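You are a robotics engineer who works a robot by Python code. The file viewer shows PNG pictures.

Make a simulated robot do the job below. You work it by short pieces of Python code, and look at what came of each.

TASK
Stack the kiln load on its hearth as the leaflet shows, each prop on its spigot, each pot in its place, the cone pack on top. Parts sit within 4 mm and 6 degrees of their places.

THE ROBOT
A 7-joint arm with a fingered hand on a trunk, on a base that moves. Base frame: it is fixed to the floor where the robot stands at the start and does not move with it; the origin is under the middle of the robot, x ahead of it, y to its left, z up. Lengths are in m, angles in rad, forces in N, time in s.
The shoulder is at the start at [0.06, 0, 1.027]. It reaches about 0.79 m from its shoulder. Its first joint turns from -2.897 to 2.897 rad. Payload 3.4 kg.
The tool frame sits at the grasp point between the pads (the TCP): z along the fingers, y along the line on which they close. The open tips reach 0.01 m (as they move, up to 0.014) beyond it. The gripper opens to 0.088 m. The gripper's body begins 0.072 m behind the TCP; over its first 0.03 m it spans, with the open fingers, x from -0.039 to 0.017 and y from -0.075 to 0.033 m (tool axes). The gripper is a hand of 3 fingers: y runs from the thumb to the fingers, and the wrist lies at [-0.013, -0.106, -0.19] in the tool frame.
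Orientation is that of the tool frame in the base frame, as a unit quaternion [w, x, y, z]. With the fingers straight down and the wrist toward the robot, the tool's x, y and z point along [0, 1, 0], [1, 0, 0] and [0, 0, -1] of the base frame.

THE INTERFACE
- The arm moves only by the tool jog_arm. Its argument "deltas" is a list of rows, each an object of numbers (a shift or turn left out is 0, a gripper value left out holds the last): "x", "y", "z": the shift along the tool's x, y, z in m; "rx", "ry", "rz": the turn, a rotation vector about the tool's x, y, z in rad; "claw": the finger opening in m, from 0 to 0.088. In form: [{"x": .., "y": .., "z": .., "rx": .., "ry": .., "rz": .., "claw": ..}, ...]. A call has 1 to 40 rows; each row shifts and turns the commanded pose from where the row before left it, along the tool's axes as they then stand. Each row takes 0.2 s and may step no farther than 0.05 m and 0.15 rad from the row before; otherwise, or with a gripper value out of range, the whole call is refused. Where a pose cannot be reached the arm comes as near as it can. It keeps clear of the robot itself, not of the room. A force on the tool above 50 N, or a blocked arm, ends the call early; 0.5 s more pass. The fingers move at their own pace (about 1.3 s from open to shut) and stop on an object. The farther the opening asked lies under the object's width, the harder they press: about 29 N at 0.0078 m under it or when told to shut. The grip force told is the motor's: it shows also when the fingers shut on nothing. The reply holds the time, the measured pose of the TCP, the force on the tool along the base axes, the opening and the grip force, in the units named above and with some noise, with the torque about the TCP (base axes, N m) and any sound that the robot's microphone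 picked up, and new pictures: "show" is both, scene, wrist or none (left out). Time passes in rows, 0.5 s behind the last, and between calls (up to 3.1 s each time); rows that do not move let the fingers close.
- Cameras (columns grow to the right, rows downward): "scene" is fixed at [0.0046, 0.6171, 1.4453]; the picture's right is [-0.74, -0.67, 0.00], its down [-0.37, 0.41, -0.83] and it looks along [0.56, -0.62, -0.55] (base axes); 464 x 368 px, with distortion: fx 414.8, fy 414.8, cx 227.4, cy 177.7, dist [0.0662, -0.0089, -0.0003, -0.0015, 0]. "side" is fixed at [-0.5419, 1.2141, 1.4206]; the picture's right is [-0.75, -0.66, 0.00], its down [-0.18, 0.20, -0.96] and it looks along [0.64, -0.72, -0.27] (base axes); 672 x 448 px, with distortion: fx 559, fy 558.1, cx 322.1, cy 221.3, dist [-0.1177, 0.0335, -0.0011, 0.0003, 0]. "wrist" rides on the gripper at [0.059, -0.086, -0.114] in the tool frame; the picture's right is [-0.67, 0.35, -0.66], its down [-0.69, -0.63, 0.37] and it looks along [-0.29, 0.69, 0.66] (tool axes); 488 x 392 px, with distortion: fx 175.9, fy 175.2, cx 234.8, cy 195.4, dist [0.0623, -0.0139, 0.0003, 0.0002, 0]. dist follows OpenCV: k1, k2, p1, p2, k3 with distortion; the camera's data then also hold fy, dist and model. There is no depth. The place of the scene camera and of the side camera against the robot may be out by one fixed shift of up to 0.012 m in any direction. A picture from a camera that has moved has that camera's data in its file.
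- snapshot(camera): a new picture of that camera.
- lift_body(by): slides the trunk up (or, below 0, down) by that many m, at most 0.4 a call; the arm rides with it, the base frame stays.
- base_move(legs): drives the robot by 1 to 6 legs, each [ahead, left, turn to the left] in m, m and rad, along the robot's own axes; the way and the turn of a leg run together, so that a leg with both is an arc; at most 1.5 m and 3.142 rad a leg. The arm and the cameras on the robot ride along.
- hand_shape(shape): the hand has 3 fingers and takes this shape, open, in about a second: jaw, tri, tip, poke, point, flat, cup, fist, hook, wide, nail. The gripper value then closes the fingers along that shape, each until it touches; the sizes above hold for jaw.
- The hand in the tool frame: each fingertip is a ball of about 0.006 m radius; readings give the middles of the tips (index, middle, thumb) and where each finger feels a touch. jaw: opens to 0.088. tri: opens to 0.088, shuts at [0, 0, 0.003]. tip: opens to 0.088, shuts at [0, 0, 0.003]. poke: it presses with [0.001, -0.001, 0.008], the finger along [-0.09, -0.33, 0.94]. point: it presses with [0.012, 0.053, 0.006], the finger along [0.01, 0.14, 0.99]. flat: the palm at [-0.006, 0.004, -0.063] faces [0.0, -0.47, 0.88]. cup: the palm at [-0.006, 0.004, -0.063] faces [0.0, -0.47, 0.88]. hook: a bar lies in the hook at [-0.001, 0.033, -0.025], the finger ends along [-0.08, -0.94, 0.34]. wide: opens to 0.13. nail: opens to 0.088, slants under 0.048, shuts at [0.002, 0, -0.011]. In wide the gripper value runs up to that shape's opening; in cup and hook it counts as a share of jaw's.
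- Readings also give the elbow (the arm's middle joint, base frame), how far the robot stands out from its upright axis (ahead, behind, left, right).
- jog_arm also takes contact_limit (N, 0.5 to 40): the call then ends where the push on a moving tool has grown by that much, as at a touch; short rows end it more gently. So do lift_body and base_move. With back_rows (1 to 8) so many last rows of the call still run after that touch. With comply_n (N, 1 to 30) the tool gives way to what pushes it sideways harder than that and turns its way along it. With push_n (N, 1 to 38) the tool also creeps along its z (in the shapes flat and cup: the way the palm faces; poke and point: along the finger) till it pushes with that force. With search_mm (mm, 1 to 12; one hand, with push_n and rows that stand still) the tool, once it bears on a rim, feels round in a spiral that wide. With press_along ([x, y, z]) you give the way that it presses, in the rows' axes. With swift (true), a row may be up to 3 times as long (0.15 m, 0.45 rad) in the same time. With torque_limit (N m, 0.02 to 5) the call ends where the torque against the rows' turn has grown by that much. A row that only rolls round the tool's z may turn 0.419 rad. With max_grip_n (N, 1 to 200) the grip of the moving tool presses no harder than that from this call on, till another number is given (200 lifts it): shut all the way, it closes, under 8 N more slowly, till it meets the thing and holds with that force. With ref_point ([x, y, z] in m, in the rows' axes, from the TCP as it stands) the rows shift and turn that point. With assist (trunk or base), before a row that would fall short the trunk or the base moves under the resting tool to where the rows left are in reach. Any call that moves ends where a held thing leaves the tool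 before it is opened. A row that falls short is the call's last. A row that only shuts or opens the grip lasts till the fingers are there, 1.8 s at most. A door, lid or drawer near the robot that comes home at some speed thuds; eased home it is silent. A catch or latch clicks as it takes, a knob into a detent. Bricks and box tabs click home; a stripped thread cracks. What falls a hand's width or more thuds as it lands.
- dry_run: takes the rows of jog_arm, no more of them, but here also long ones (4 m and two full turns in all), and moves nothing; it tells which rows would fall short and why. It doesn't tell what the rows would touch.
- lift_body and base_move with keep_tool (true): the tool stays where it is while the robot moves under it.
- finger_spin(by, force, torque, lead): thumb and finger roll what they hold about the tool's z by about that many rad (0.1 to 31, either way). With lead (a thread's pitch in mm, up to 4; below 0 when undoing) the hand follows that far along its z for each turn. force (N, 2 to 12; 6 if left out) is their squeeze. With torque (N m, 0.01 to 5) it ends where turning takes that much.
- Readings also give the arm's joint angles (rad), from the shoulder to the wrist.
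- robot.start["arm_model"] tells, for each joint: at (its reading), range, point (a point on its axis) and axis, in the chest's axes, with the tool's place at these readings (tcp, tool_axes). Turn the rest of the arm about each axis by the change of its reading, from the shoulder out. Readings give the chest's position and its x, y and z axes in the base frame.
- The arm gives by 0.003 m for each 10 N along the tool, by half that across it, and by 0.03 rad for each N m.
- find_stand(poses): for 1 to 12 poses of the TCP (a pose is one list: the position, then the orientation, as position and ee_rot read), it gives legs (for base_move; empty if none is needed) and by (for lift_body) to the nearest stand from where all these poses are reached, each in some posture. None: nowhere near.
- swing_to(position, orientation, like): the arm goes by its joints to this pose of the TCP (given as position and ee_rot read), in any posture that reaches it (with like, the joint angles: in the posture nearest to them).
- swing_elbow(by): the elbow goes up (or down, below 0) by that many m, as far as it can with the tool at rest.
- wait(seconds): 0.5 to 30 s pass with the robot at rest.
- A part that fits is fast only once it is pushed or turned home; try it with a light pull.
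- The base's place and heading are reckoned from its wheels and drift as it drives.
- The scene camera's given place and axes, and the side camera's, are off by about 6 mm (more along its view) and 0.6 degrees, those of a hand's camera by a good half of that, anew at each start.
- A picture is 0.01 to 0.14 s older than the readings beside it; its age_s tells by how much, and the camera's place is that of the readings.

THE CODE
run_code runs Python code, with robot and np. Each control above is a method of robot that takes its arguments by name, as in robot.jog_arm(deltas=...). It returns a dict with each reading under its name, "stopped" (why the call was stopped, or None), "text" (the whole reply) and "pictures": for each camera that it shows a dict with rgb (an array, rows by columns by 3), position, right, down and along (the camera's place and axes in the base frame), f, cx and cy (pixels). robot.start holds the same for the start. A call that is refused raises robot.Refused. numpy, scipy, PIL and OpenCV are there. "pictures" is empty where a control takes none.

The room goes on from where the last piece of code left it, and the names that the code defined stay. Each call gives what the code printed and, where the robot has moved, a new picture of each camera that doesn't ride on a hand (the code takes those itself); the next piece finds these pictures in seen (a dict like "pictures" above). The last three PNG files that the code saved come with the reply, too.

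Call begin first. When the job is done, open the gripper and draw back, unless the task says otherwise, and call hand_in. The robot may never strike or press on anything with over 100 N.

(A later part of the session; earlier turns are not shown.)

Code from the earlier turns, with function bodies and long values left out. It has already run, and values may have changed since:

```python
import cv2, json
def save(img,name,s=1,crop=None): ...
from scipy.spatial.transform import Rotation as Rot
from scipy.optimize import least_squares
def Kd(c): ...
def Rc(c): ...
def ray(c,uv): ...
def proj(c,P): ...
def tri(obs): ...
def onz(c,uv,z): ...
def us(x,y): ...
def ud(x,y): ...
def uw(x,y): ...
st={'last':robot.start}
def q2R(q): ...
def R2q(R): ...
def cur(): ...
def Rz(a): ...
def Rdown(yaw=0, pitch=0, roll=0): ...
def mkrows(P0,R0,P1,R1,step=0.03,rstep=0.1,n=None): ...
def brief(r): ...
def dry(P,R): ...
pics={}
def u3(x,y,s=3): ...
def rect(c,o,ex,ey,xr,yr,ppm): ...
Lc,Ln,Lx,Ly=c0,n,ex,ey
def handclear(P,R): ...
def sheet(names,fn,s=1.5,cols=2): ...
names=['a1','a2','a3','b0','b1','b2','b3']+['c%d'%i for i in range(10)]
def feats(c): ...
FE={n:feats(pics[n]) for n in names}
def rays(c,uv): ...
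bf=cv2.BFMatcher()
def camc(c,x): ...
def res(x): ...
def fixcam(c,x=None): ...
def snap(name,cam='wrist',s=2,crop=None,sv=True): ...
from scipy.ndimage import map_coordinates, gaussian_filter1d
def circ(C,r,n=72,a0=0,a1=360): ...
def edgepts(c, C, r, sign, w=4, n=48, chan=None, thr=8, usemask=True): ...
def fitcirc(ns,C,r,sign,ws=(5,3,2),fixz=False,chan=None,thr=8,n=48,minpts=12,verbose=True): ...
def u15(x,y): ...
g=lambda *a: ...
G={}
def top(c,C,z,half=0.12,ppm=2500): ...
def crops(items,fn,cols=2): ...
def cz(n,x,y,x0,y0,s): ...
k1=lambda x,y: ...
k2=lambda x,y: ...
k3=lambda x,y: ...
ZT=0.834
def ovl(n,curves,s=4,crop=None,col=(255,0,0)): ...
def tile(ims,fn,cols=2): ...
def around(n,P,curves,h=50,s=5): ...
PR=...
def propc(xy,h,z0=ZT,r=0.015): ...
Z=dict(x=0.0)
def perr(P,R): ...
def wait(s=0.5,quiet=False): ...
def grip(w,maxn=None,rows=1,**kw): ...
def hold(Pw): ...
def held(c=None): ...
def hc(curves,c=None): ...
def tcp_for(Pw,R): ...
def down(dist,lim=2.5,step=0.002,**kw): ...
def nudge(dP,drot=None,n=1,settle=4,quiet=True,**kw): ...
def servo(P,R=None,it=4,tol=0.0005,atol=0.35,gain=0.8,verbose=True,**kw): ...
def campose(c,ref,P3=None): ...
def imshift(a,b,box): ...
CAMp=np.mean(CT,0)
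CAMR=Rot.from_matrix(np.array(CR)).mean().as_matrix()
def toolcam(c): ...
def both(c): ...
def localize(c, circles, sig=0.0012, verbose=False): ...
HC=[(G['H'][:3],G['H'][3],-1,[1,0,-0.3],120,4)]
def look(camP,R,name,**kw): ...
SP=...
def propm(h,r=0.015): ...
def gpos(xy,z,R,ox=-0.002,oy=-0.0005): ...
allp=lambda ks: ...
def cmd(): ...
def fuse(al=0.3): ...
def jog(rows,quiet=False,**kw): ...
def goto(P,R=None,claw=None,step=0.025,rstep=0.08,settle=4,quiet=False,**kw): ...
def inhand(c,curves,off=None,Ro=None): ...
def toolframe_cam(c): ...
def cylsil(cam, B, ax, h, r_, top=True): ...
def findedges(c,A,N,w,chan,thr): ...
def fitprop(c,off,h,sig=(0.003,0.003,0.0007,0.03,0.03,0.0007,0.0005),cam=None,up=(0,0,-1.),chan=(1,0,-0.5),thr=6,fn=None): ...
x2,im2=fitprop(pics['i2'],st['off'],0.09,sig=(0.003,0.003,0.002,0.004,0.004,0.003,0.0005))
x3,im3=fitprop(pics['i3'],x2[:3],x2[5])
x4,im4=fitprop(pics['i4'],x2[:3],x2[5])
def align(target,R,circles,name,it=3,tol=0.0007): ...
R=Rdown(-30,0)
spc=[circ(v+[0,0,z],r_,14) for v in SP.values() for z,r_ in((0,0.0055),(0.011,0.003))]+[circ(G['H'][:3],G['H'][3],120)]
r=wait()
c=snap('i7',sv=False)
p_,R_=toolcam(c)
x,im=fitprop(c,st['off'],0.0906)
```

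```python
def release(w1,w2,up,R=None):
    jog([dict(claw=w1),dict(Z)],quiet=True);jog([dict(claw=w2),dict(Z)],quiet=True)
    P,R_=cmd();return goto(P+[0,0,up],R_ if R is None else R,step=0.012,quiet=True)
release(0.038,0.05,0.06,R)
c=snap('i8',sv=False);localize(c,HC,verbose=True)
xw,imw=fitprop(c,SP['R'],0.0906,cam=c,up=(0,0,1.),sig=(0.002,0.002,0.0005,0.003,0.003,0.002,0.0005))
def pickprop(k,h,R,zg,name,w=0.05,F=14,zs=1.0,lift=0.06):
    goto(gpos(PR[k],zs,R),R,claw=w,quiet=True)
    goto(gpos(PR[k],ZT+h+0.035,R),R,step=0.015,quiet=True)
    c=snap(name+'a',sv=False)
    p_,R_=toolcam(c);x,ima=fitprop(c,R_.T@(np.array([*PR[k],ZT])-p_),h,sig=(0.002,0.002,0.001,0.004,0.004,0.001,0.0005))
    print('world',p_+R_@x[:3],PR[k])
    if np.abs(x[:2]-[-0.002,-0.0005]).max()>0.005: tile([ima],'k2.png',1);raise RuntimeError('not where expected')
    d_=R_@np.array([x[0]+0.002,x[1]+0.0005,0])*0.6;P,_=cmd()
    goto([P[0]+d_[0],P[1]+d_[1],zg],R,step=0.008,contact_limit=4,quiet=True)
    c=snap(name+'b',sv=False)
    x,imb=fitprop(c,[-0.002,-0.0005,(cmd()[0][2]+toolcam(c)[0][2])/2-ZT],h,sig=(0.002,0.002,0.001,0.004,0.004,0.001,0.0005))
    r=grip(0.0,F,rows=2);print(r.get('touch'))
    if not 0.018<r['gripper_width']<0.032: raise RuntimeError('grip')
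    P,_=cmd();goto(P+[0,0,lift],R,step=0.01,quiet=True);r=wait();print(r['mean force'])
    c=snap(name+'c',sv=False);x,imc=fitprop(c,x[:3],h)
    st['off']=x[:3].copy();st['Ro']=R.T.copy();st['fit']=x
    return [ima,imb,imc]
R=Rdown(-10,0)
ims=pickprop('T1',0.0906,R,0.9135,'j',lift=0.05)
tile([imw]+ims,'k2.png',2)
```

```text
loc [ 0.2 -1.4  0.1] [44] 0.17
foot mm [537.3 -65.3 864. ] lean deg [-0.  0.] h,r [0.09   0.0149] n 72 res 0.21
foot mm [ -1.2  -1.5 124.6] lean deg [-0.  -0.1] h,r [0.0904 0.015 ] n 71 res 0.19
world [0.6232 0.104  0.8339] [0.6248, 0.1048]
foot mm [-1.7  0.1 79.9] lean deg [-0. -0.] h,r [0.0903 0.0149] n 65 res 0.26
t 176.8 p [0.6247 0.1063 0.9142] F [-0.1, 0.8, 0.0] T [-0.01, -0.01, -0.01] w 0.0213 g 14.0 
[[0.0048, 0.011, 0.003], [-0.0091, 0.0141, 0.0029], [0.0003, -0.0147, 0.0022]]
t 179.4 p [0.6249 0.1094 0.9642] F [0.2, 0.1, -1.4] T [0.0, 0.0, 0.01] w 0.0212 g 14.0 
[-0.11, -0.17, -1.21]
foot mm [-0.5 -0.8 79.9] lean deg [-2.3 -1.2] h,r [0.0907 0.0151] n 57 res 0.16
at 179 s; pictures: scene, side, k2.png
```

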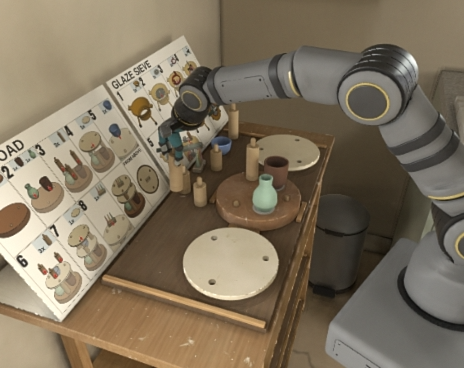

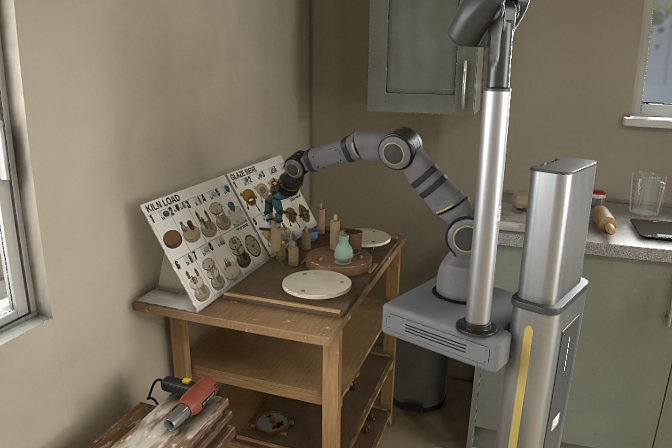

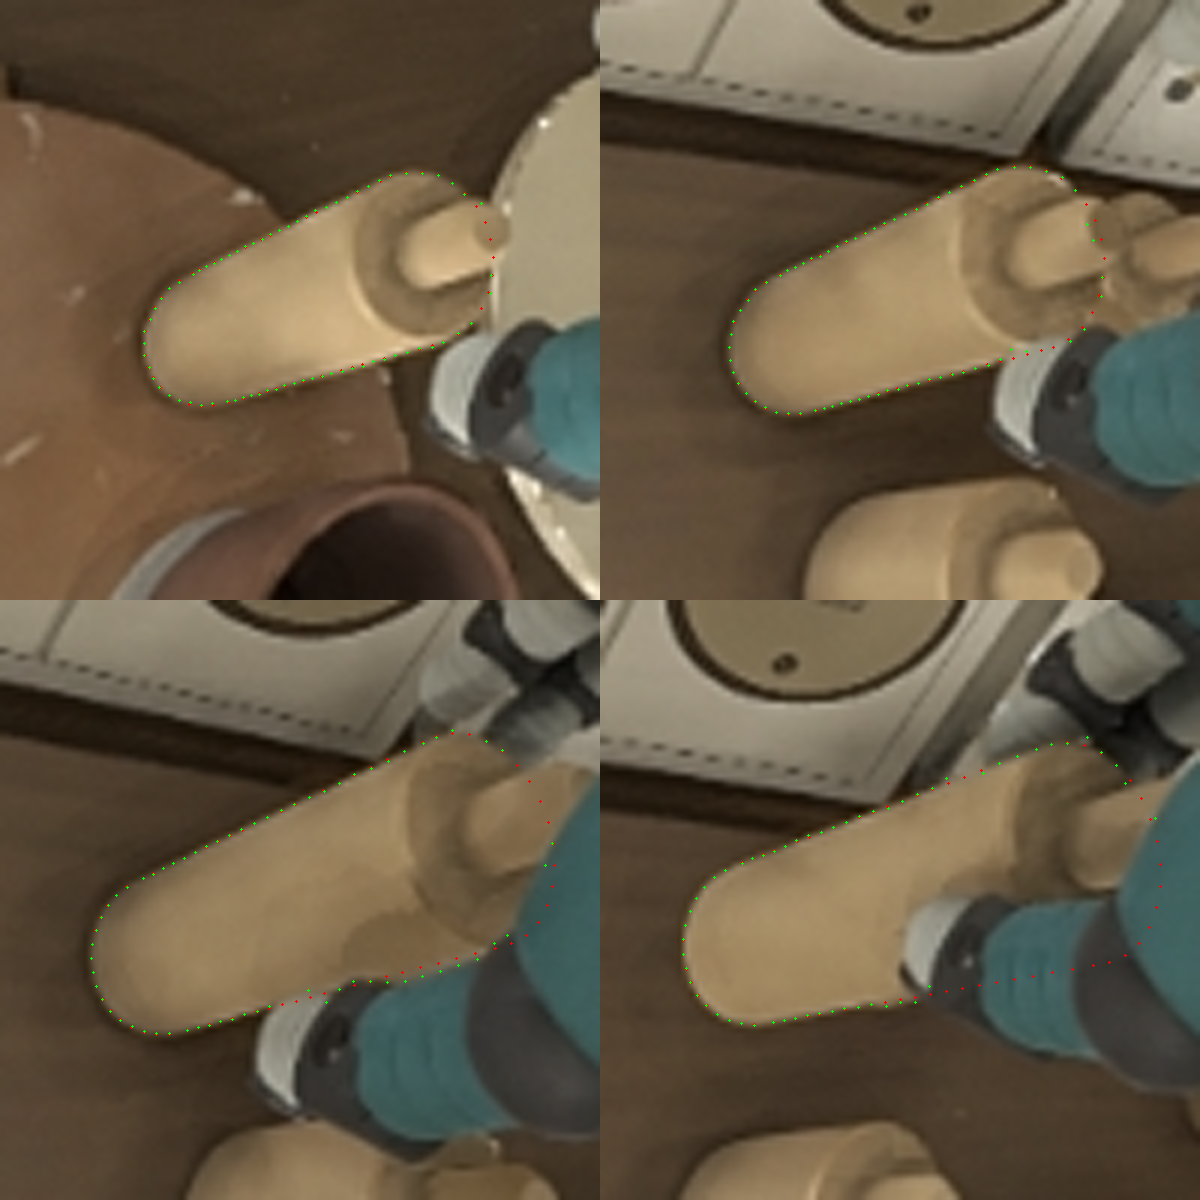

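```python
def upright(R,k=0.8):
    x=st['fit'];ax=np.array([x[3]*k,x[4]*k,-1.]);ax/=np.linalg.norm(ax);w=R@ax
    v=np.cross(w,[0,0,1.]);return Rot.from_rotvec(v/max(np.linalg.norm(v),1e-9)*np.arcsin(np.linalg.norm(v))).as_matrix()@R
P,_=cmd();goto(P+[0,0,0.045],R,step=0.015,quiet=True)
R0=Rdown(-20,0);R=upright(R0)
goto(tcp_for(SP['L']+[0,0,0.065],R),R,step=0.018,quiet=True)
goto(tcp_for(SP['L']+[0,0,0.018],R),R,step=0.01,quiet=True)
c=snap('j4',sv=False);x,im=fitprop(c,st['off'],0.0904);st['off']=x[:3].copy()
align(SP['L']+[0,0,0.018],R,HC,'j5')
r=down(0.022,lim=4,step=0.002);r=wait();print('foot',held()[0],r['mean force'])
c=snap('j6',sv=False);localize(c,HC,verbose=True);p_,R_=toolcam(c);print('foot by pic',p_+R_@st['off'])
x,im2=fitprop(c,st['off'],0.0904)
tile([im,im2,ovl(c,[cu+SP['L'] for cu in propm(0.09)],6,(160,185,260,285))],'k2.png',3)
```

```text
foot mm [-1.5 -0.4 79.8] lean deg [-1.7 -1.4] h,r [0.0905 0.015 ] n 57 res 0.18
  foot err by picture [-0.1  2.6  1. ]  by readings [0.3 1.2 1. ] loc [-0.5 -1.6  0.7]
  foot err by picture [-0.6 -0.8  1. ]  by readings [-0.7 -1.5  1.4] loc [-0.3 -0.7 -0. ]
  foot err by picture [0.7 0.6 0.4]  by readings [-0.  -0.2  0.8] loc [ 1.  -2.3 -0. ]
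  foot err by picture [0.7 0.6 0.4]  by readings [-0.1 -0.2  0.8] loc [ 1.1 -2.3 -0. ]
t 191.7 p [0.4971 0.05   0.9439] F [0.6, -0.3, -0.1] T [-0.02, -0.04, 0.01] w 0.0204 g 14.0 STOP:stopped in row 12: the force on the tool changed by as much as was asked; the commanded pose now lies on the row's line, as far along as the tool got
t 192.2 p [0.4971 0.05   0.9439] F [0.8, -0.7, -0.6] T [0.0, -0.05, -0.01] w 0.0204 g 13.8 
foot [0.4943 0.0467 0.8642] [0.56, -0.44, -0.14]
loc [-1.1 -0.6 -0.2] [78] 0.16
foot by pic [0.494  0.045  0.8639]
foot mm [-2.5 -0.4 79.8] lean deg [-0.8 -1.6] h,r [0.0904 0.015 ] n 56 res 0.21
at 192 s; pictures: scene, side, k2.png
```

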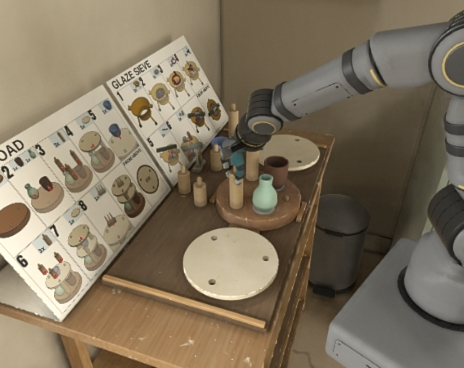

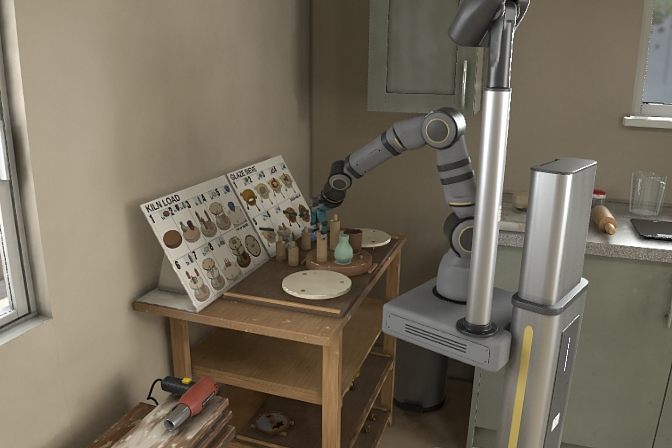

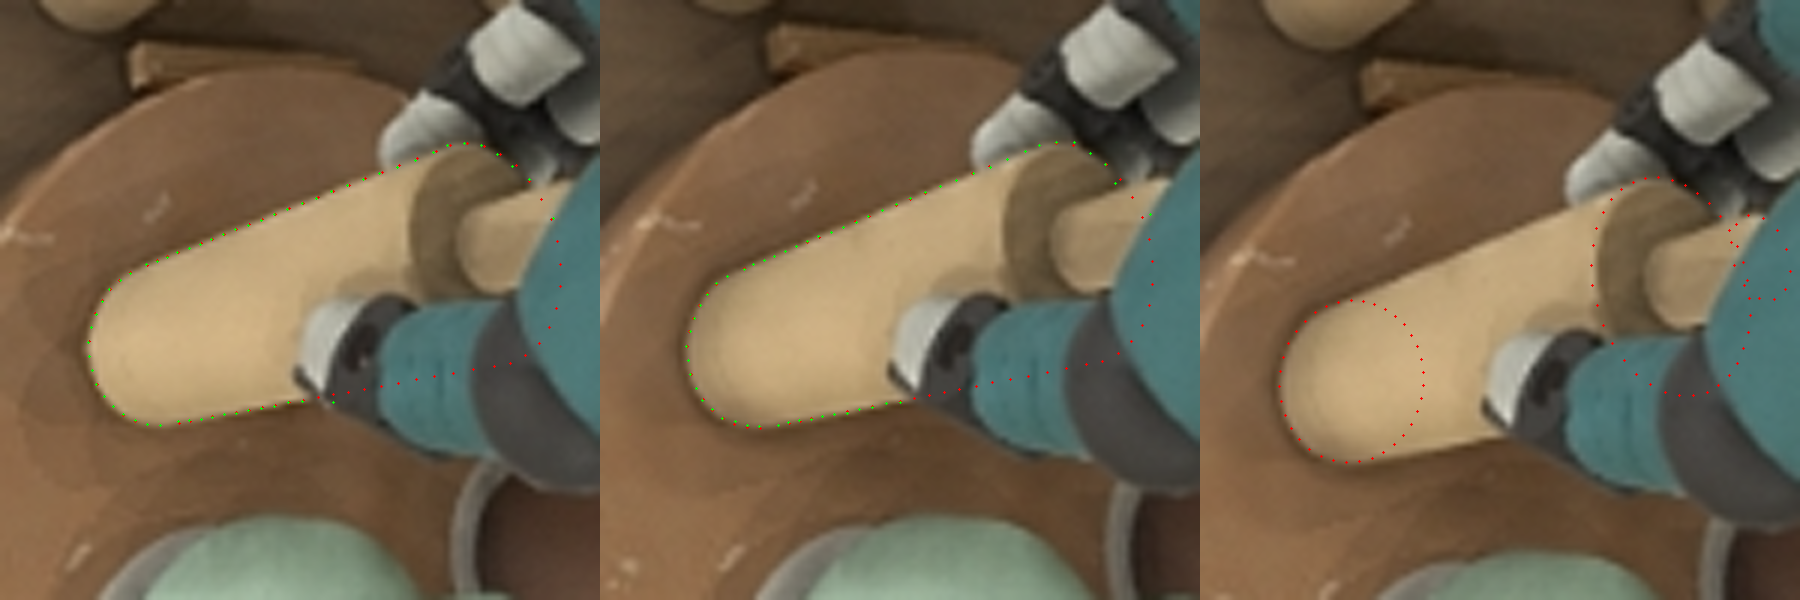

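```python
release(0.038,0.05,0.07,R)
c=snap('j7',sv=False);localize(c,HC,verbose=True)
xw,imw=fitprop(c,SP['L'],0.0904,cam=c,up=(0,0,1.),sig=(0.002,0.002,0.0005,0.003,0.003,0.002,0.0005))
goto([0.56,-0.1,1.04],Rdown(-18,0))
print(st['last']['text'])
for P,R_ in [([0.7485,-0.2347,0.913],Rdown(-18,0)),([0.7485,-0.2347,0.98],Rdown(-18,0)),([0.715,-0.143,0.86],Rdown(-18,0)),([0.70,-0.04,0.85],Rdown(15,0))]:
    print(P);dry(P,R_)
print(robot.find_stand(poses=[[0.7485,-0.2347,0.913]+R2q(Rdown(-18,0)),[0.7485,-0.2347,0.98]+R2q(Rdown(-18,0)),[0.4211,-0.0479,0.944]+R2q(Rdown(20,0))])['text'])
```

```text
loc [-0.  -1.8  0.5] [93] 0.23
foot mm [493.7  44.1 864. ] lean deg [0. 0.] h,r [0.0914 0.015 ] n 70 res 0.2
t 199.4 p [ 0.561  -0.102   1.0376] F [-0.2, 0.1, 0.6] T [0.0, 0.0, 0.0] w 0.0484 g 0.1 
   err mm [-1.   2.   2.4] deg [-0.19 -0.13  0.23]
t: 199.4
position: [0.561, -0.102, 1.0376]
ee_rot: [-0.002, 0.81, 0.586, 0.0]
wrist_force: [-0.2, 0.1, 0.6]
mean force: [0.21, -0.14, 0.28]
wrist_torque: [0.0, 0.0, 0.0]
gripper_width: 0.0484
grasp_force: 0.1
shape: jaw
fingertips: [[0.0048, 0.0317, 0.0025], [-0.0086, 0.0311, 0.0036], [0.0003, -0.0307, 0.0022]]
joint angles: [-0.223, 0.272, -0.508, 1.578, 0.126, 0.684, 0.021]
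elbow: [0.159, 0.0067, 1.2676]
joints allow a turn about the tool's z of: [1.571, -1.571]
trunk travel left (down, up): [-0.501, 0.089]
robot x, y, heading: [-0.0016, 0.0029, -0.001]
stands out: [0.616, 0.245, 0.239, 0.236]
chest position: [-0.0005, 0.0002, 1.0285]
chest axes: [[1.0, 0.0, 0.0002], [0.0, 1.0, -0.0004], [-0.0002, 0.0004, 1.0]]
[0.7485, -0.2347, 0.913]
would fall short: row 5, 6 (row 5: the arm is stretched; short by 0.02 m and 0.0 rad; no clear posture reaches the last pose from here; it does with the base 0.1 m ahead and 0.0 to the left; with assist the robot looks for a place from which the rows are in reach)
fingertips at the last pose, as now bent (base frame): [[0.779, -0.238, 0.912], [0.775, -0.251, 0.912], [0.719, -0.223, 0.913]]
[0.7485, -0.2347, 0.98]
would fall short: row 4, 5 (row 4: the arm is stretched; short by 0.027 m and 0.0 rad; no clear posture reaches the last pose from here; it does with the base 0.2 m ahead and 0.0 to the left; with assist the robot looks for a place from which the rows are in reach)
fingertips at the last pose, as now bent (base frame): [[0.779, -0.238, 0.979], [0.775, -0.251, 0.979], [0.719, -0.223, 0.98]]
[0.715, -0.143, 0.86]
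every row is in reach
fingertips at the last pose, as now bent (base frame): [[0.746, -0.146, 0.859], [0.741, -0.159, 0.859], [0.685, -0.132, 0.86]]
[0.7, -0.04, 0.85]
every row is in reach
fingertips at the last pose, as now bent (base frame): [[0.728, -0.025, 0.849], [0.732, -0.039, 0.849], [0.67, -0.046, 0.85]]
legs: [[0.075, -0.225, 0.0], [0.0, 0.0, 0.262]]
by: 0.0
at 199 s; pictures: scene, side
```

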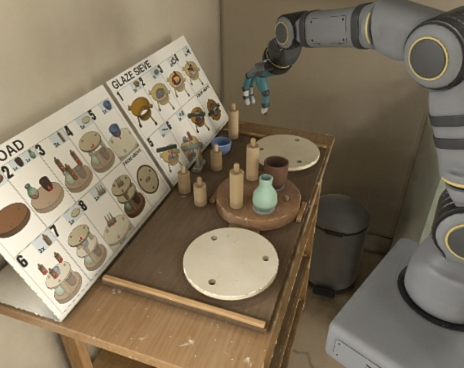

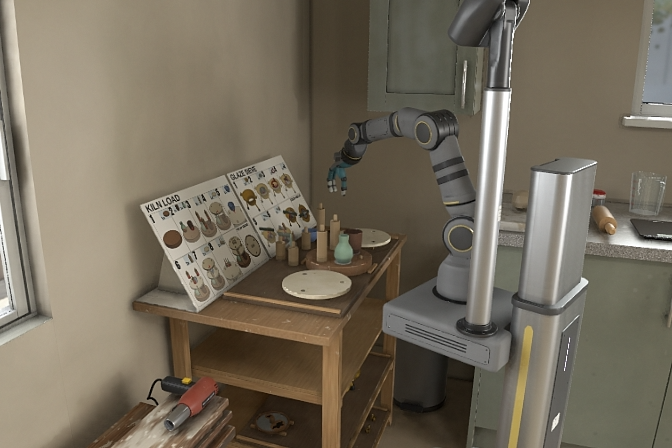

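```python
def lift(by,**kw):
    r=robot.lift_body(by=by,**kw);st['last']=r;st['C']=cur();brief(r);return r
lift(0.04)
for pt in (8,10,12):
    for z in (0.913,0.96):
        print(pt,z);dry([0.7495,-0.233,z],Rdown(-18,pt))
```

```text
t 200.4 p [ 0.5614 -0.1018  1.0766] F [0.3, 0.2, 0.2] T [0.0, 0.01, 0.02] w 0.0484 g 0.0 
8 0.913
would fall short: row 6 (row 6: the arm is stretched; short by 0.028 m and 0.017 rad; no clear posture reaches the last pose from here; it does with the base 0.1 m ahead and 0.0 to the left; it does with the tool turned by [-0.157, -0.506, 0.0] rad about the base axes; with assist the robot looks for a place from which the rows are in reach)
fingertips at the last pose, as now bent (base frame): [[0.78, -0.238, 0.916], [0.776, -0.251, 0.916], [0.72, -0.224, 0.909]]
8 0.96
would fall short: row 6 (row 6: the arm is stretched; short by 0.032 m and 0.017 rad; no clear posture reaches the last pose from here; it does with the base 0.1 m ahead and 0.0 to the left; it does with the tool turned by [-0.157, -0.506, 0.0] rad about the base axes; with assist the robot looks for a place from which the rows are in reach)
fingertips at the last pose, as now bent (base frame): [[0.78, -0.238, 0.963], [0.776, -0.251, 0.963], [0.72, -0.224, 0.956]]
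10 0.913
would fall short: row 6 (row 6: the arm is stretched; short by 0.019 m and 0.017 rad; no clear posture reaches the last pose from here; it does with the base 0.1 m ahead and 0.0 to the left; it does with the tool turned by [-0.157, -0.506, 0.0] rad about the base axes; with assist the robot looks for a place from which the rows are in reach)
fingertips at the last pose, as now bent (base frame): [[0.78, -0.238, 0.917], [0.776, -0.251, 0.917], [0.721, -0.224, 0.907]]
10 0.96
would fall short: row 6 (row 6: the arm is stretched; short by 0.023 m and 0.017 rad; no clear posture reaches the last pose from here; it does with the base 0.1 m ahead and 0.0 to the left; it does with the tool turned by [-0.157, -0.506, 0.0] rad about the base axes; with assist the robot looks for a place from which the rows are in reach)
fingertips at the last pose, as now bent (base frame): [[0.78, -0.238, 0.965], [0.776, -0.251, 0.965], [0.721, -0.224, 0.955]]
12 0.913
would fall short: row 6 (row 6: the arm is stretched; short by 0.011 m and 0.0 rad; no clear posture reaches the last pose from here; it does with the base 0.1 m ahead and 0.0 to the left; it does with the tool turned by [-0.157, -0.506, 0.0] rad about the base axes; with assist the robot looks for a place from which the rows are in reach)
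fingertips at the last pose, as now bent (base frame): [[0.78, -0.238, 0.919], [0.776, -0.251, 0.919], [0.721, -0.224, 0.907]]
12 0.96
would fall short: row 6 (row 6: the arm is stretched; short by 0.014 m and 0.017 rad; no clear posture reaches the last pose from here; it does with the base 0.1 m ahead and 0.0 to the left; it does with the tool turned by [-0.157, -0.506, 0.0] rad about the base axes; with assist the robot looks for a place from which the rows are in reach)
fingertips at the last pose, as now bent (base frame): [[0.78, -0.238, 0.966], [0.776, -0.251, 0.966], [0.721, -0.224, 0.953]]
at 200 s; pictures: scene, side
```

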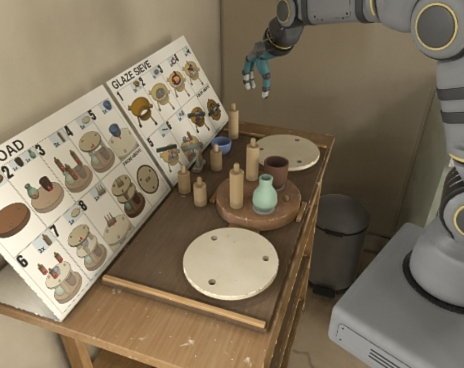

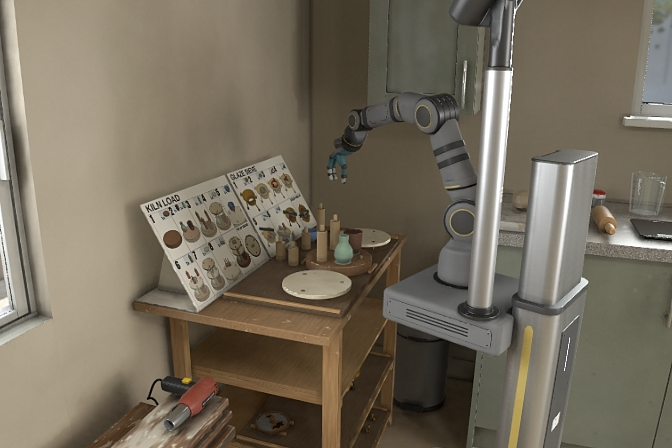

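```python
goto([0.36,-0.2,1.08],Rdown(-30,-25));snap('m0',sv=False)
goto([0.30,-0.28,1.08],Rdown(-60,-35));snap('m1',sv=False)
goto([0.33,-0.05,1.10],Rdown(0,-35));snap('m2',sv=False)
snap('m3','side',sv=False);snap('m4','scene',sv=False)
sheet(['m0','m1','m2','w0'],'s1.png')
def topgrid(n,z,x=(-0.3,0.8),y=(-0.9,0.5),ppm=500):
    c=pics[n];xs=np.arange(x[1],x[0],-1/ppm);ys=np.arange(y[1],y[0],-1/ppm)
    Gd=np.stack(np.broadcast_arrays(xs[:,None],ys[None,:],z),-1).reshape(-1,3)
    q=(Gd-c['position'])@Rc(c);uv=proj(c,Gd);uv[(q[:,2]<0.01)|(np.hypot(q[:,0],q[:,1])>1.9*q[:,2])]=-10
    uv=uv.reshape(len(xs),len(ys),2).astype(np.float32);im=cv2.remap(c['rgb'],uv[...,0],uv[...,1],cv2.INTER_CUBIC)
    for a in np.arange(np.ceil(x[0]*10),x[1]*10)/10:
        j=int((x[1]-a)*ppm);im[j:j+1,::4]=(255,0,0);cv2.putText(im,'%.1f'%a,(2,j),0,0.4,(255,255,0),1)
    for a in np.arange(np.ceil(y[0]*10),y[1]*10)/10:
        j=int((y[1]-a)*ppm);im[::4,j:j+1]=(255,0,0);cv2.putText(im,'%.1f'%a,(j,12),0,0.4,(255,255,0),1)
    return im
tile([topgrid('m0',0.0),topgrid('m1',0.0),topgrid('m2',0.0),topgrid('m2',0.82)],'s2.png')
```

```text
t 203.1 p [ 0.3598 -0.2003  1.082 ] F [0.3, -0.4, -0.7] T [0.01, 0.0, 0.0] w 0.0487 g 0.1 
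   err mm [ 0.2  0.3 -2. ] deg [ 0.17  0.28 -0.06]
t 205.4 p [ 0.298  -0.2804  1.0803] F [-1.2, 0.1, 0.4] T [0.01, -0.02, 0.02] w 0.0487 g 0.0 
   err mm [ 2.   0.4 -0.3] deg [0.   0.29 0.2 ]
t 209.1 p [ 0.3292 -0.0498  1.1017] F [0.4, -0.3, -0.2] T [0.01, 0.0, 0.01] w 0.0487 g 0.0 
   err mm [ 0.8 -0.2 -1.7] deg [ 0.11 -0.23 -0.2 ]
at 209 s; pictures: scene, side, s1.png, s2.png
```

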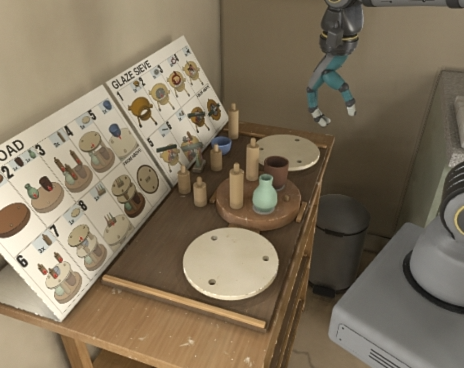

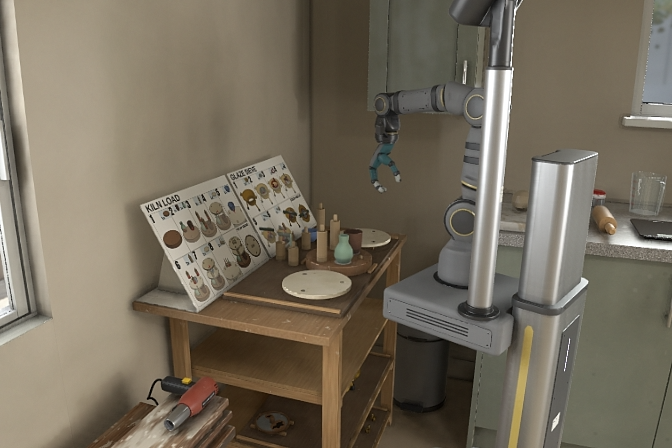

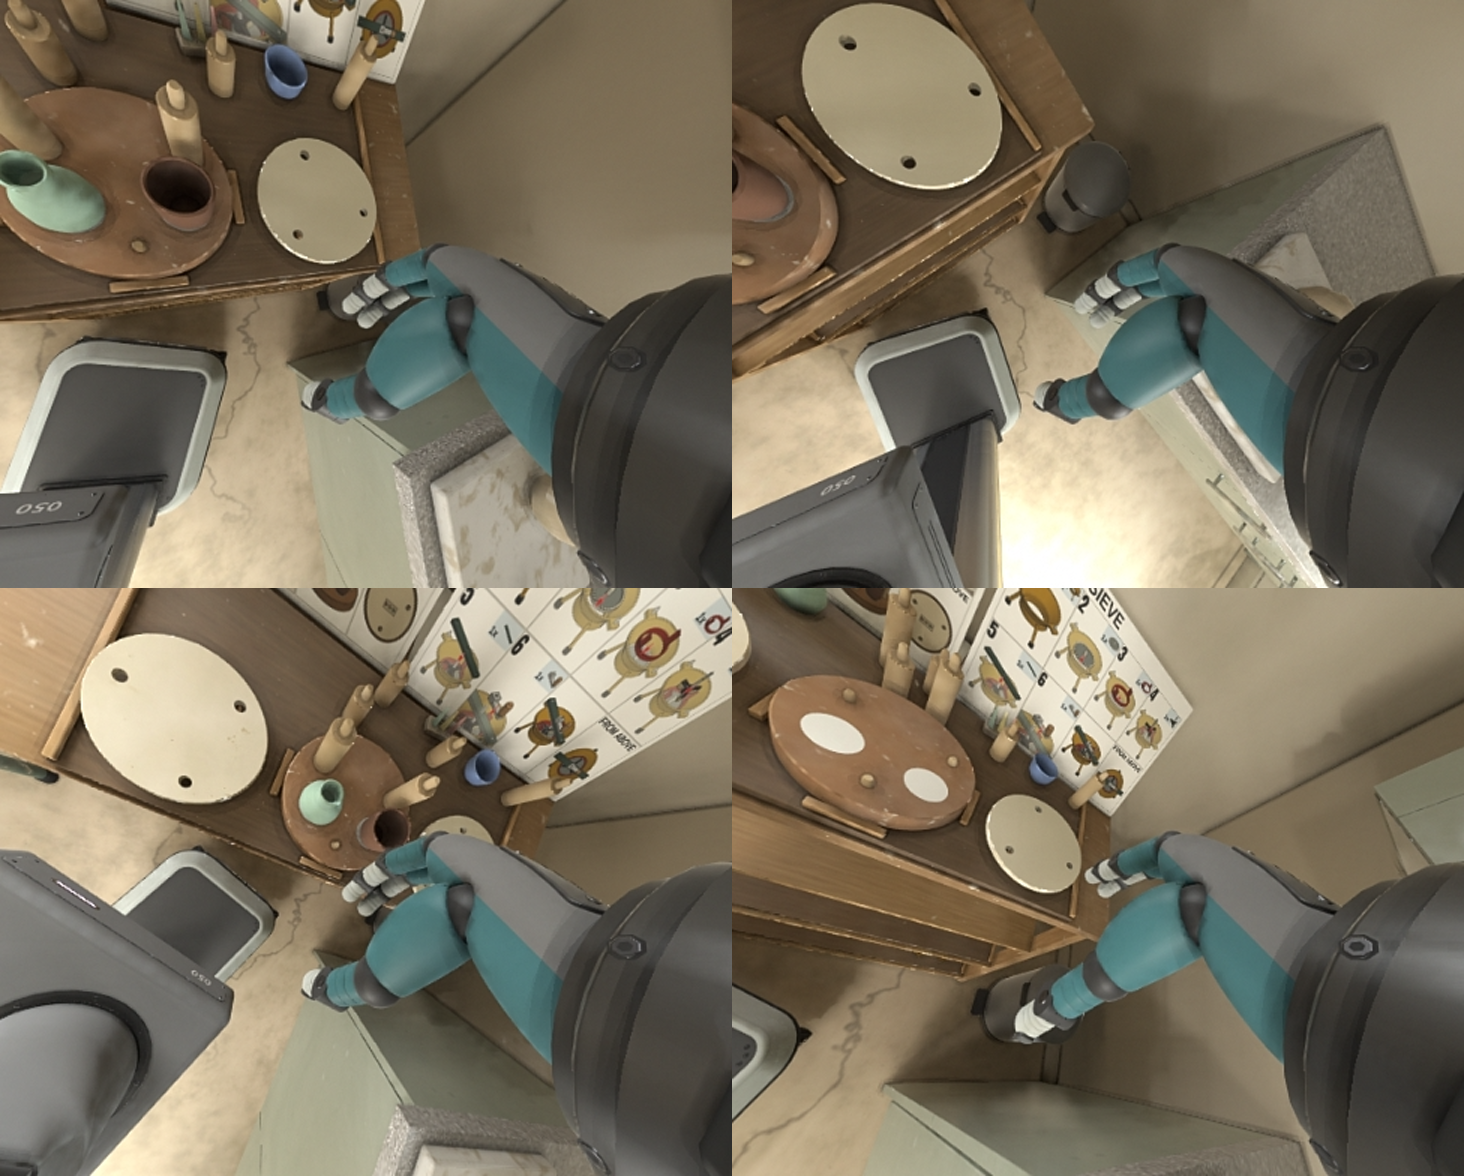

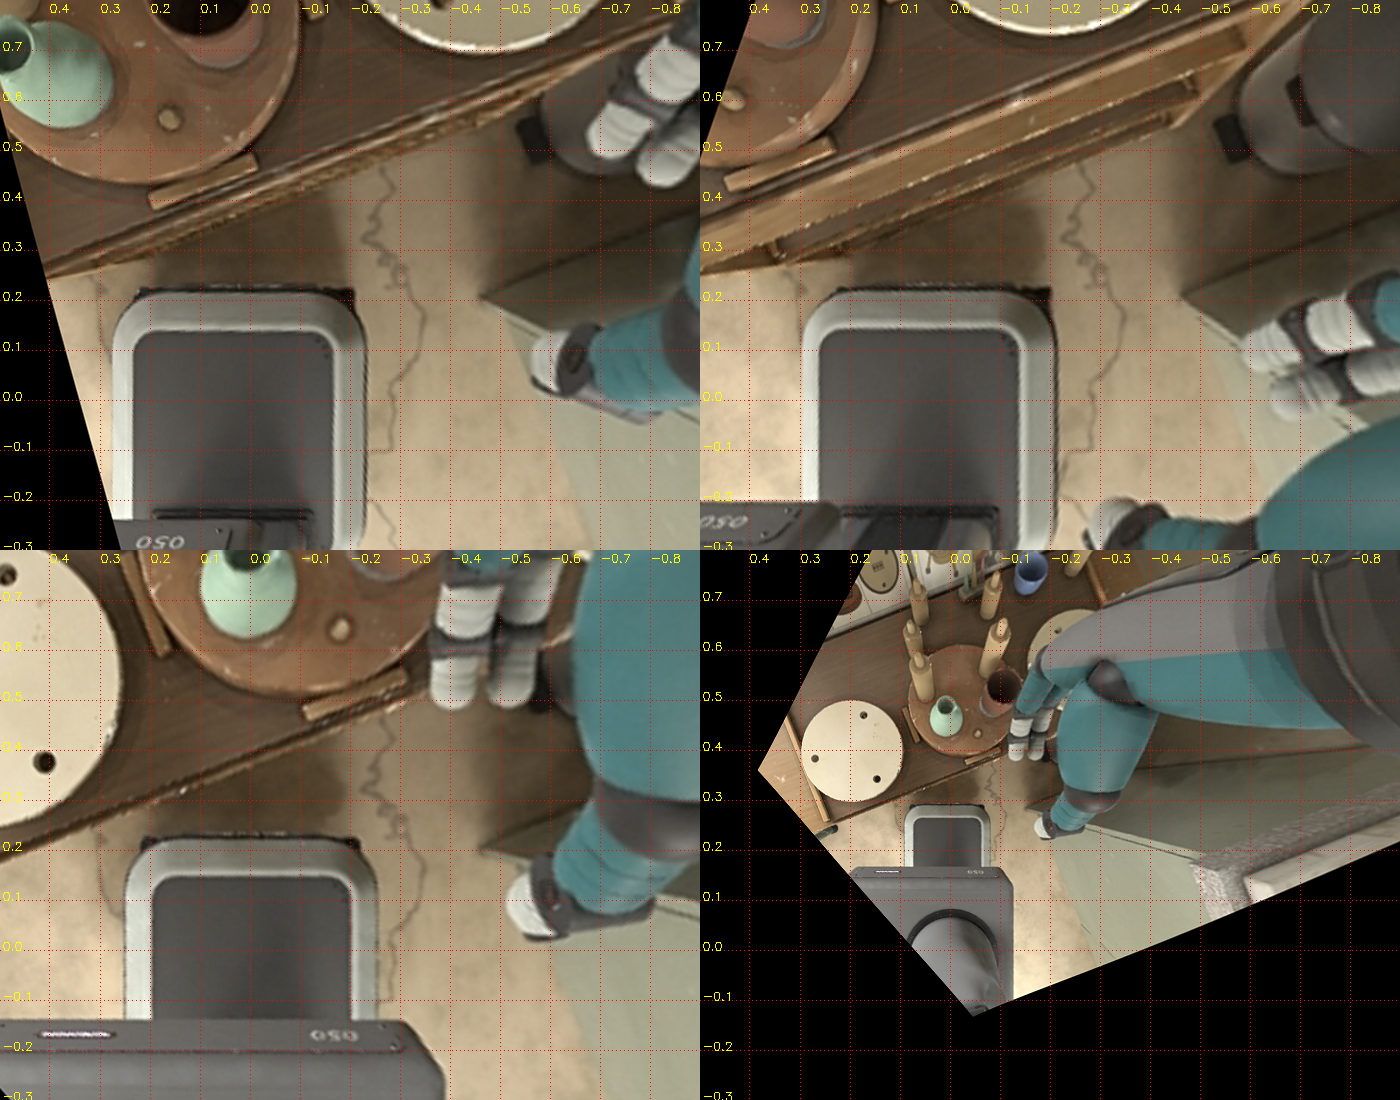

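```python
mapn=names+['d0','d1','d2','f0','f1','f2','e7','g8','g9','h0','h1','i0','i8','j7','m0','m2']
for n in mapn:
    if n not in FE: FE[n]=feats(pics[n])
RY={n:rays(pics[n],FE[n][0]) for n in mapn}
par={}
def fnd(a):
    while par.setdefault(a,a)!=a: par[a]=par[par[a]];a=par[a]
    return a
for i,a in enumerate(mapn):
    for b in mapn[i+1:]:
        m=[x for x,y in bf.knnMatch(FE[a][1],FE[b][1],k=2) if x.distance<0.7*y.distance]
        if len(m)<6: continue
        ia=np.array([x.queryIdx for x in m]);ib=np.array([x.trainIdx for x in m])
        wa=RY[a][ia]@Rc(pics[a]).T;wb=RY[b][ib]@Rc(pics[b]).T;t=pics[b]['position']-pics[a]['position']
        na=np.cross(t,wa);na/=np.linalg.norm(na,axis=1)[:,None]
        for u,v in zip(*[q[np.abs((na*wb).sum(1))*176<2] for q in(ia,ib)]): par[fnd((a,int(u)))]=fnd((b,int(v)))
tr={}
for k in list(par): tr.setdefault(fnd(k),[]).append(k)
def triw(ps,vs):
    Ms=np.eye(3)-vs[:,:,None]*vs[:,None,:];A=Ms.sum(0);return np.linalg.solve(A,(Ms@ps[:,:,None]).sum(0)[:,0]),np.linalg.eigvalsh(A)[0]/len(ps)
CP={n:pics[n]['position'].copy() for n in mapn};CR_={n:Rc(pics[n]) for n in mapn}
tracks=[t for t in tr.values() if len(t)>=4 and len({n for n,_ in t})==len(t)]
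print(len(tracks))
def solvepose(X,v,p0,R0,sp=0.001,sr=0.002,px=0.4):
    def f(y):
        q=(X-p0-y[:3])@(Rot.from_rotvec(y[3:]).as_matrix()@R0);q/=np.linalg.norm(q,axis=1)[:,None]
        e=(q-v)*176/px;n2=(e**2).sum(1);e=e*np.sqrt(np.log1p(n2)/np.maximum(n2,1e-12))[:,None]
        return np.r_[e.ravel()*0.7,y[:3]/sp,y[3:]/sr]
    o=least_squares(f,np.zeros(6),x_scale=0.001);return p0+o.x[:3],Rot.from_rotvec(o.x[3:]).as_matrix()@R0,o.x
for it in range(5):
    LM=[]
    for t in tracks:
        ps=np.array([CP[n] for n,_ in t]);vs=np.array([CR_[n]@RY[n][i] for n,i in t]);X,ev=triw(ps,vs)
        q=X-ps;q/=np.linalg.norm(q,axis=1)[:,None];e=np.linalg.norm(q-vs,axis=1)*176
        if ev>0.015 and e.max()<(2.5 if it<2 else 1.3) and X[2]>0.78: LM.append((X,t,e.mean()))
    ys=[]
    for n in mapn:
        ob=[(X,RY[n][i]) for X,t,_ in LM for m_,i in t if m_==n]
        if len(ob)>=8: CP[n],CR_[n],y=solvepose(np.array([a for a,_ in ob]),np.array([b for _,b in ob]),pics[n]['position'],Rc(pics[n]));ys.append(y)
    print(len(LM),np.median([e for _,_,e in LM]).round(3),np.mean(ys,0)*1000,np.std(ys,0)*1000)
LMX=np.array([X for X,_,_ in LM]);LMD=[np.array([FE[n][1][i] for n,i in t]) for _,t,_ in LM]
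print((np.abs((LMX-Lc)@Ln)<0.004).sum(),'on leaflet plane')
```

```text
1993
1631 0.355 [-0.0432  0.0637  0.0343 -0.1451  0.0375  0.0318] [0.3498 0.3523 0.3284 0.9865 0.6062 0.9339]
1632 0.194 [-0.0696  0.082   0.0568 -0.1933  0.0753  0.0711] [0.3966 0.416  0.3689 1.0567 0.5862 1.104 ]
1555 0.175 [-0.0892  0.0832  0.0632 -0.1996  0.0804  0.1014] [0.414  0.4439 0.3859 1.064  0.5833 1.1564]
1557 0.17 [-0.1018  0.0817  0.0649 -0.1941  0.0741  0.1179] [0.4284 0.46   0.3957 1.0605 0.5863 1.1858]
1558 0.17 [-0.1101  0.0807  0.0641 -0.1853  0.066   0.1244] [0.4392 0.4721 0.402  1.0547 0.5936 1.2043]
1125 on leaflet plane
at 209 s; pictures: none, as the robot has not moved
```

```python
from scipy.spatial import cKDTree
st['W']=(np.eye(3),np.zeros(3))
def cur():
    Rw,tw=st['W'];return Rw@np.array(st['last']['position'],float)+tw,Rw@q2R(st['last']['ee_rot'])
def rep(P,R):
    Rw,tw=st['W'];return [float(v) for v in Rw.T@(np.array(P)-tw)],R2q(Rw.T@R)
def setcam(c,p_,R): c['position']=p_.copy();c['right'],c['down'],c['along']=R.T.copy()
def snap(name,cam='wrist',s=2,crop=None,sv=False):
    c=dict(robot.snapshot(camera=cam)['pictures'][cam]); c['tool']=cur()
    if cam=='wrist':
        fixcam(c);c['rep']=(c['position'].copy(),Rc(c));Rw,tw=st['W'];setcam(c,Rw@c['position']+tw,Rw@Rc(c))
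    pics[name]=c
    if sv: save(c['rgb'],name+'.png',s,crop)
    return c
def matchmap(c,rad=6):
    if 'fe' not in c: c['fe']=feats(c)
    uv,de=c['fe'];q=(LMX-c['position'])@Rc(c);ok=np.where((q[:,2]>0.02)&(np.hypot(q[:,0],q[:,1])<1.75*q[:,2]))[0]
    pr=proj(c,LMX[ok]);kd=cKDTree(uv);out=[]
    for j,l in zip(ok,kd.query_ball_point(pr,rad)):
        if not l: continue
        D=np.linalg.norm(de[l][:,None,:]-LMD[j][None],axis=2).min(1);i=D.argmin()
        if D[i]<200: out.append((j,l[i]))
    out=np.array(out).reshape(-1,2);return LMX[out[:,0]],uv[out[:,1]]
def locmap(c,rad=6,sp=0.001,sr=0.0015,verbose=True):
    if 'p0' not in c: c['p0']=c['position'].copy()
    if 'R0' not in c: c['R0']=Rc(c)
    setcam(c,c['p0'],c['R0'])
    for rd,px in((rad,1.0),(2,0.4)):
        X,uv=matchmap(c,rd)
        if len(X)<6: print('few matches');return
        p_,R_,y=solvepose(X,rays(c,uv),c['p0'],c['R0'],sp,sr,px);setcam(c,p_,R_)
    if verbose: print('locmap n',len(X),'res',np.median(np.linalg.norm(proj(c,X)-uv,axis=1)).round(2),'d mm',np.round(y[:3]*1000,1),'deg',np.round(np.degrees(y[3:]),2))
    return y
def register(ns):
    W0_=st['W']
    for rd,px in((14,3),(4,1),(2,0.5)):
        ob=[]
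        for n in ns:
            c=pics[n];Rw,tw=st['W'];setcam(c,Rw@c['rep'][0]+tw,Rw@c['rep'][1]);X,uv=matchmap(c,rd);ob.append((c,X,rays(c,uv)))
        def mk(y):
            Rw=Rot.from_rotvec([0,0,y[2]]).as_matrix();pv=np.array([0.48,0,0]);return Rw@W0_[0],Rw@(W0_[1]-pv)+pv+[y[0],y[1],0]
        def f(y):
            Rw,tw=mk(y);out=[]
            for k,(c,X,v) in enumerate(ob):
                d_=y[3+6*k:9+6*k];q=(X-Rw@c['rep'][0]-tw-d_[:3])@(Rot.from_rotvec(d_[3:]).as_matrix()@Rw@c['rep'][1]);q/=np.linalg.norm(q,axis=1)[:,None]
                e=(q-v)*176/px;n2=(e**2).sum(1);out+=[0.7*(e*np.sqrt(np.log1p(n2)/np.maximum(n2,1e-12))[:,None]).ravel(),d_[:3]/0.0006,d_[3:]/0.0012]
            return np.concatenate(out)
        o=least_squares(f,np.zeros(3+6*len(ns)) if rd==14 else o.x,x_scale=0.001);st['W']=mk(o.x)
    print('register: shift mm',np.round(o.x[:2]*1000,1),'deg',np.degrees(o.x[2]).round(2),[len(X) for _,X,_ in ob],'per-picture mm',np.round(o.x[3:].reshape(-1,6)[:,:3]*1000,1).tolist())
    for n in ns:
        c=pics[n];Rw,tw=st['W'];c['p0']=Rw@c['rep'][0]+tw;c['R0']=Rw@c['rep'][1];locmap(c,verbose=False)
    Rd=st['W'][0]@W0_[0].T;st['C']=(Rd@(st['C'][0]-W0_[1])+st['W'][1],Rd@st['C'][1])
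def drive(legs,**kw):
    r=robot.base_move(legs=legs,**kw);st['last']=r;st['C']=cur();brief(r);print(r['robot x, y, heading']);return r
goto([0.42,-0.02,1.10],Rdown(-10,0),quiet=True);c=snap('n0');locmap(c)
drive([[0.07,-0.14,0]],contact_limit=10)
wait();st['C']=cur()
snap('n1')
goto([0.60,-0.17,1.04],Rdown(0,0));snap('n2')
goto([0.68,-0.21,1.02],Rdown(-18,0));snap('n3')
register(['n1','n2','n3'])
tile([ovl(n,allp(['T3','S3','S2','S1'])+[circ(G['H'][:3],G['H'][3],120),circ(G['bowl'][:3],0.03)],2) for n in('n2','n3')],'k2.png',2)
```

```text
locmap n 452 res 0.27 d mm [-0.3 -0.9  0.4] deg [-0.07 -0.02  0.02]
t 215.4 p [ 0.4896 -0.1616  1.0988] F [0.2, -0.2, -0.6] T [0.0, -0.01, -0.01] w 0.0487 g 0.0 
[0.069, -0.1428, 0.002]
t 215.9 p [ 0.4896 -0.1611  1.0988] F [0.5, 0.6, -0.5] T [-0.02, 0.03, 0.03] w 0.0487 g 0.0 
t 218.0 p [ 0.6013 -0.1716  1.0411] F [-0.2, 0.7, 0.8] T [0.02, 0.02, -0.02] w 0.0487 g 0.1 
   err mm [-1.3  1.6 -1.1] deg [0.08 0.08 0.  ]
t 219.7 p [ 0.681  -0.2129  1.0201] F [0.1, 0.2, 0.0] T [0.02, 0.0, -0.02] w 0.0487 g 0.1 
   err mm [-1.   2.9 -0.1] deg [ 0.16 -0.03 -0.02]
register: shift mm [ 0.5 -2.4] deg -0.17 [316, 257, 121] per-picture mm [[0.3, -0.2, -0.3], [-0.1, 0.1, 0.5], [-0.2, 0.1, -0.2]]
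at 220 s; pictures: scene, side, k2.png
```

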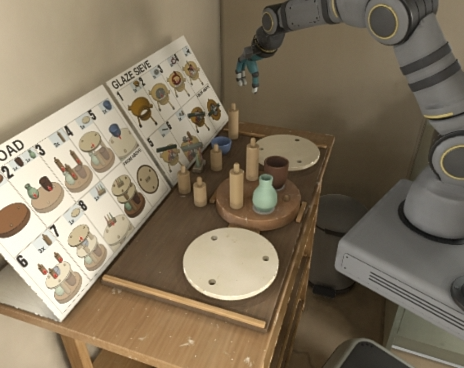

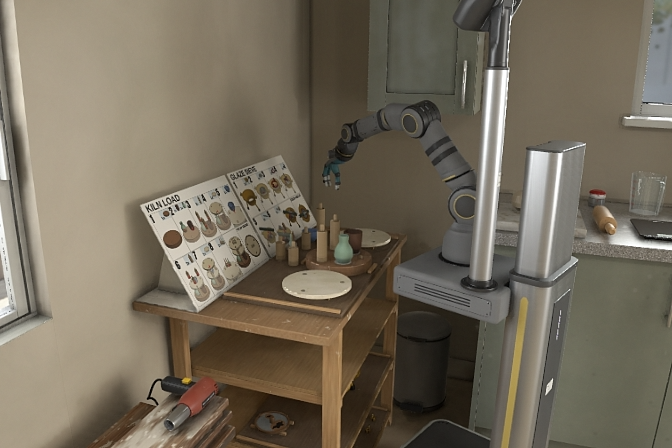

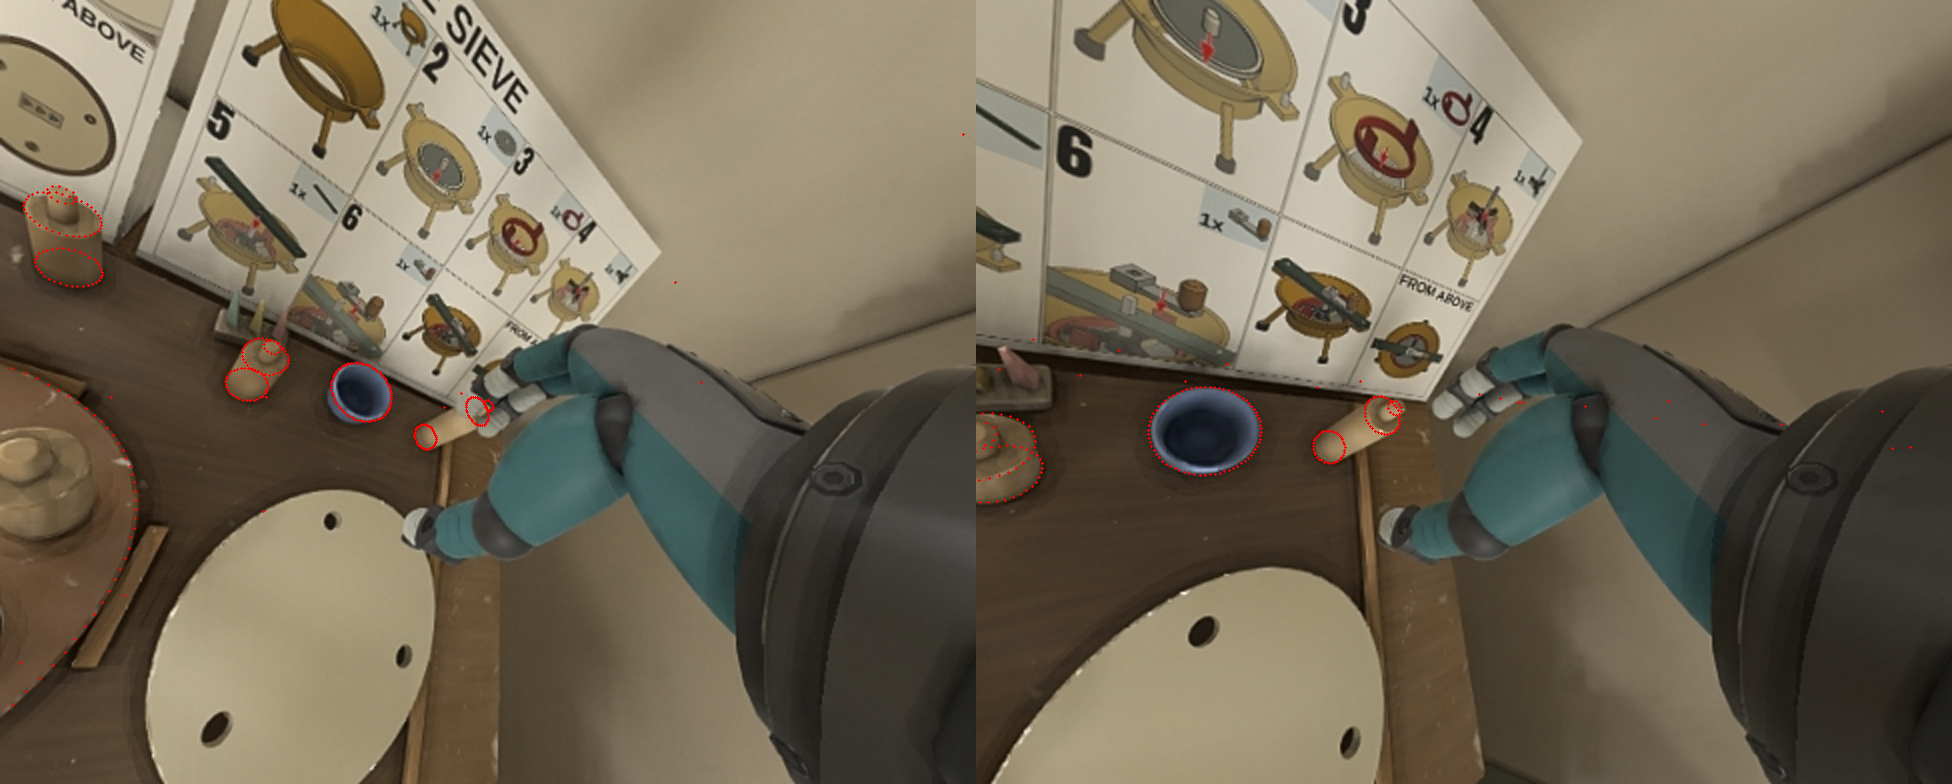

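```python
def dry(P,R,short=True):
    P0,R0=cmd()
    r=robot.dry_run(deltas=mkrows(P0,R0,np.array(P,float),R,0.05,0.15)); t=r['text'].split('\n')[0];print(t); return t.startswith('every')
R=Rdown(-10,0)
ok=dry(gpos(PR['T3'],0.99,R),R) and dry(gpos(PR['T3'],0.913,R),R)
assert ok
ims=pickprop('T3',0.0904,R,0.9135,'k',lift=0.04,zs=0.99)
tile(ims,'k2.png',3)
```

```text
every row is in reach
every row is in reach
foot mm [ -1.7   1.3 124.3] lean deg [-0.  -0.1] h,r [0.09   0.0149] n 68 res 0.29
world [ 0.7494 -0.2355  0.834 ] [0.7485, -0.2347]
foot mm [-2.9  1.4 79.4] lean deg [ 0.  -0.1] h,r [0.0897 0.015 ] n 65 res 0.26
t 228.2 p [ 0.7497 -0.2292  0.9144] F [1.5, -0.1, 0.2] T [0.01, 0.01, 0.04] w 0.023 g 9.6 
[[0.0034, 0.0133, 0.0038], [-0.0083, 0.0144, 0.003], [0.0001, -0.0147, 0.0016]]
t 230.6 p [ 0.7494 -0.2295  0.9532] F [-0.6, -0.5, -1.6] T [-0.03, 0.0, -0.03] w 0.0219 g 14.3 
[0.29, -0.46, -1.32]
foot mm [-1.1  0.  79.5] lean deg [-1.4 -1.2] h,r [0.0903 0.015 ] n 53 res 0.21
at 231 s; pictures: scene, side, k2.png
```

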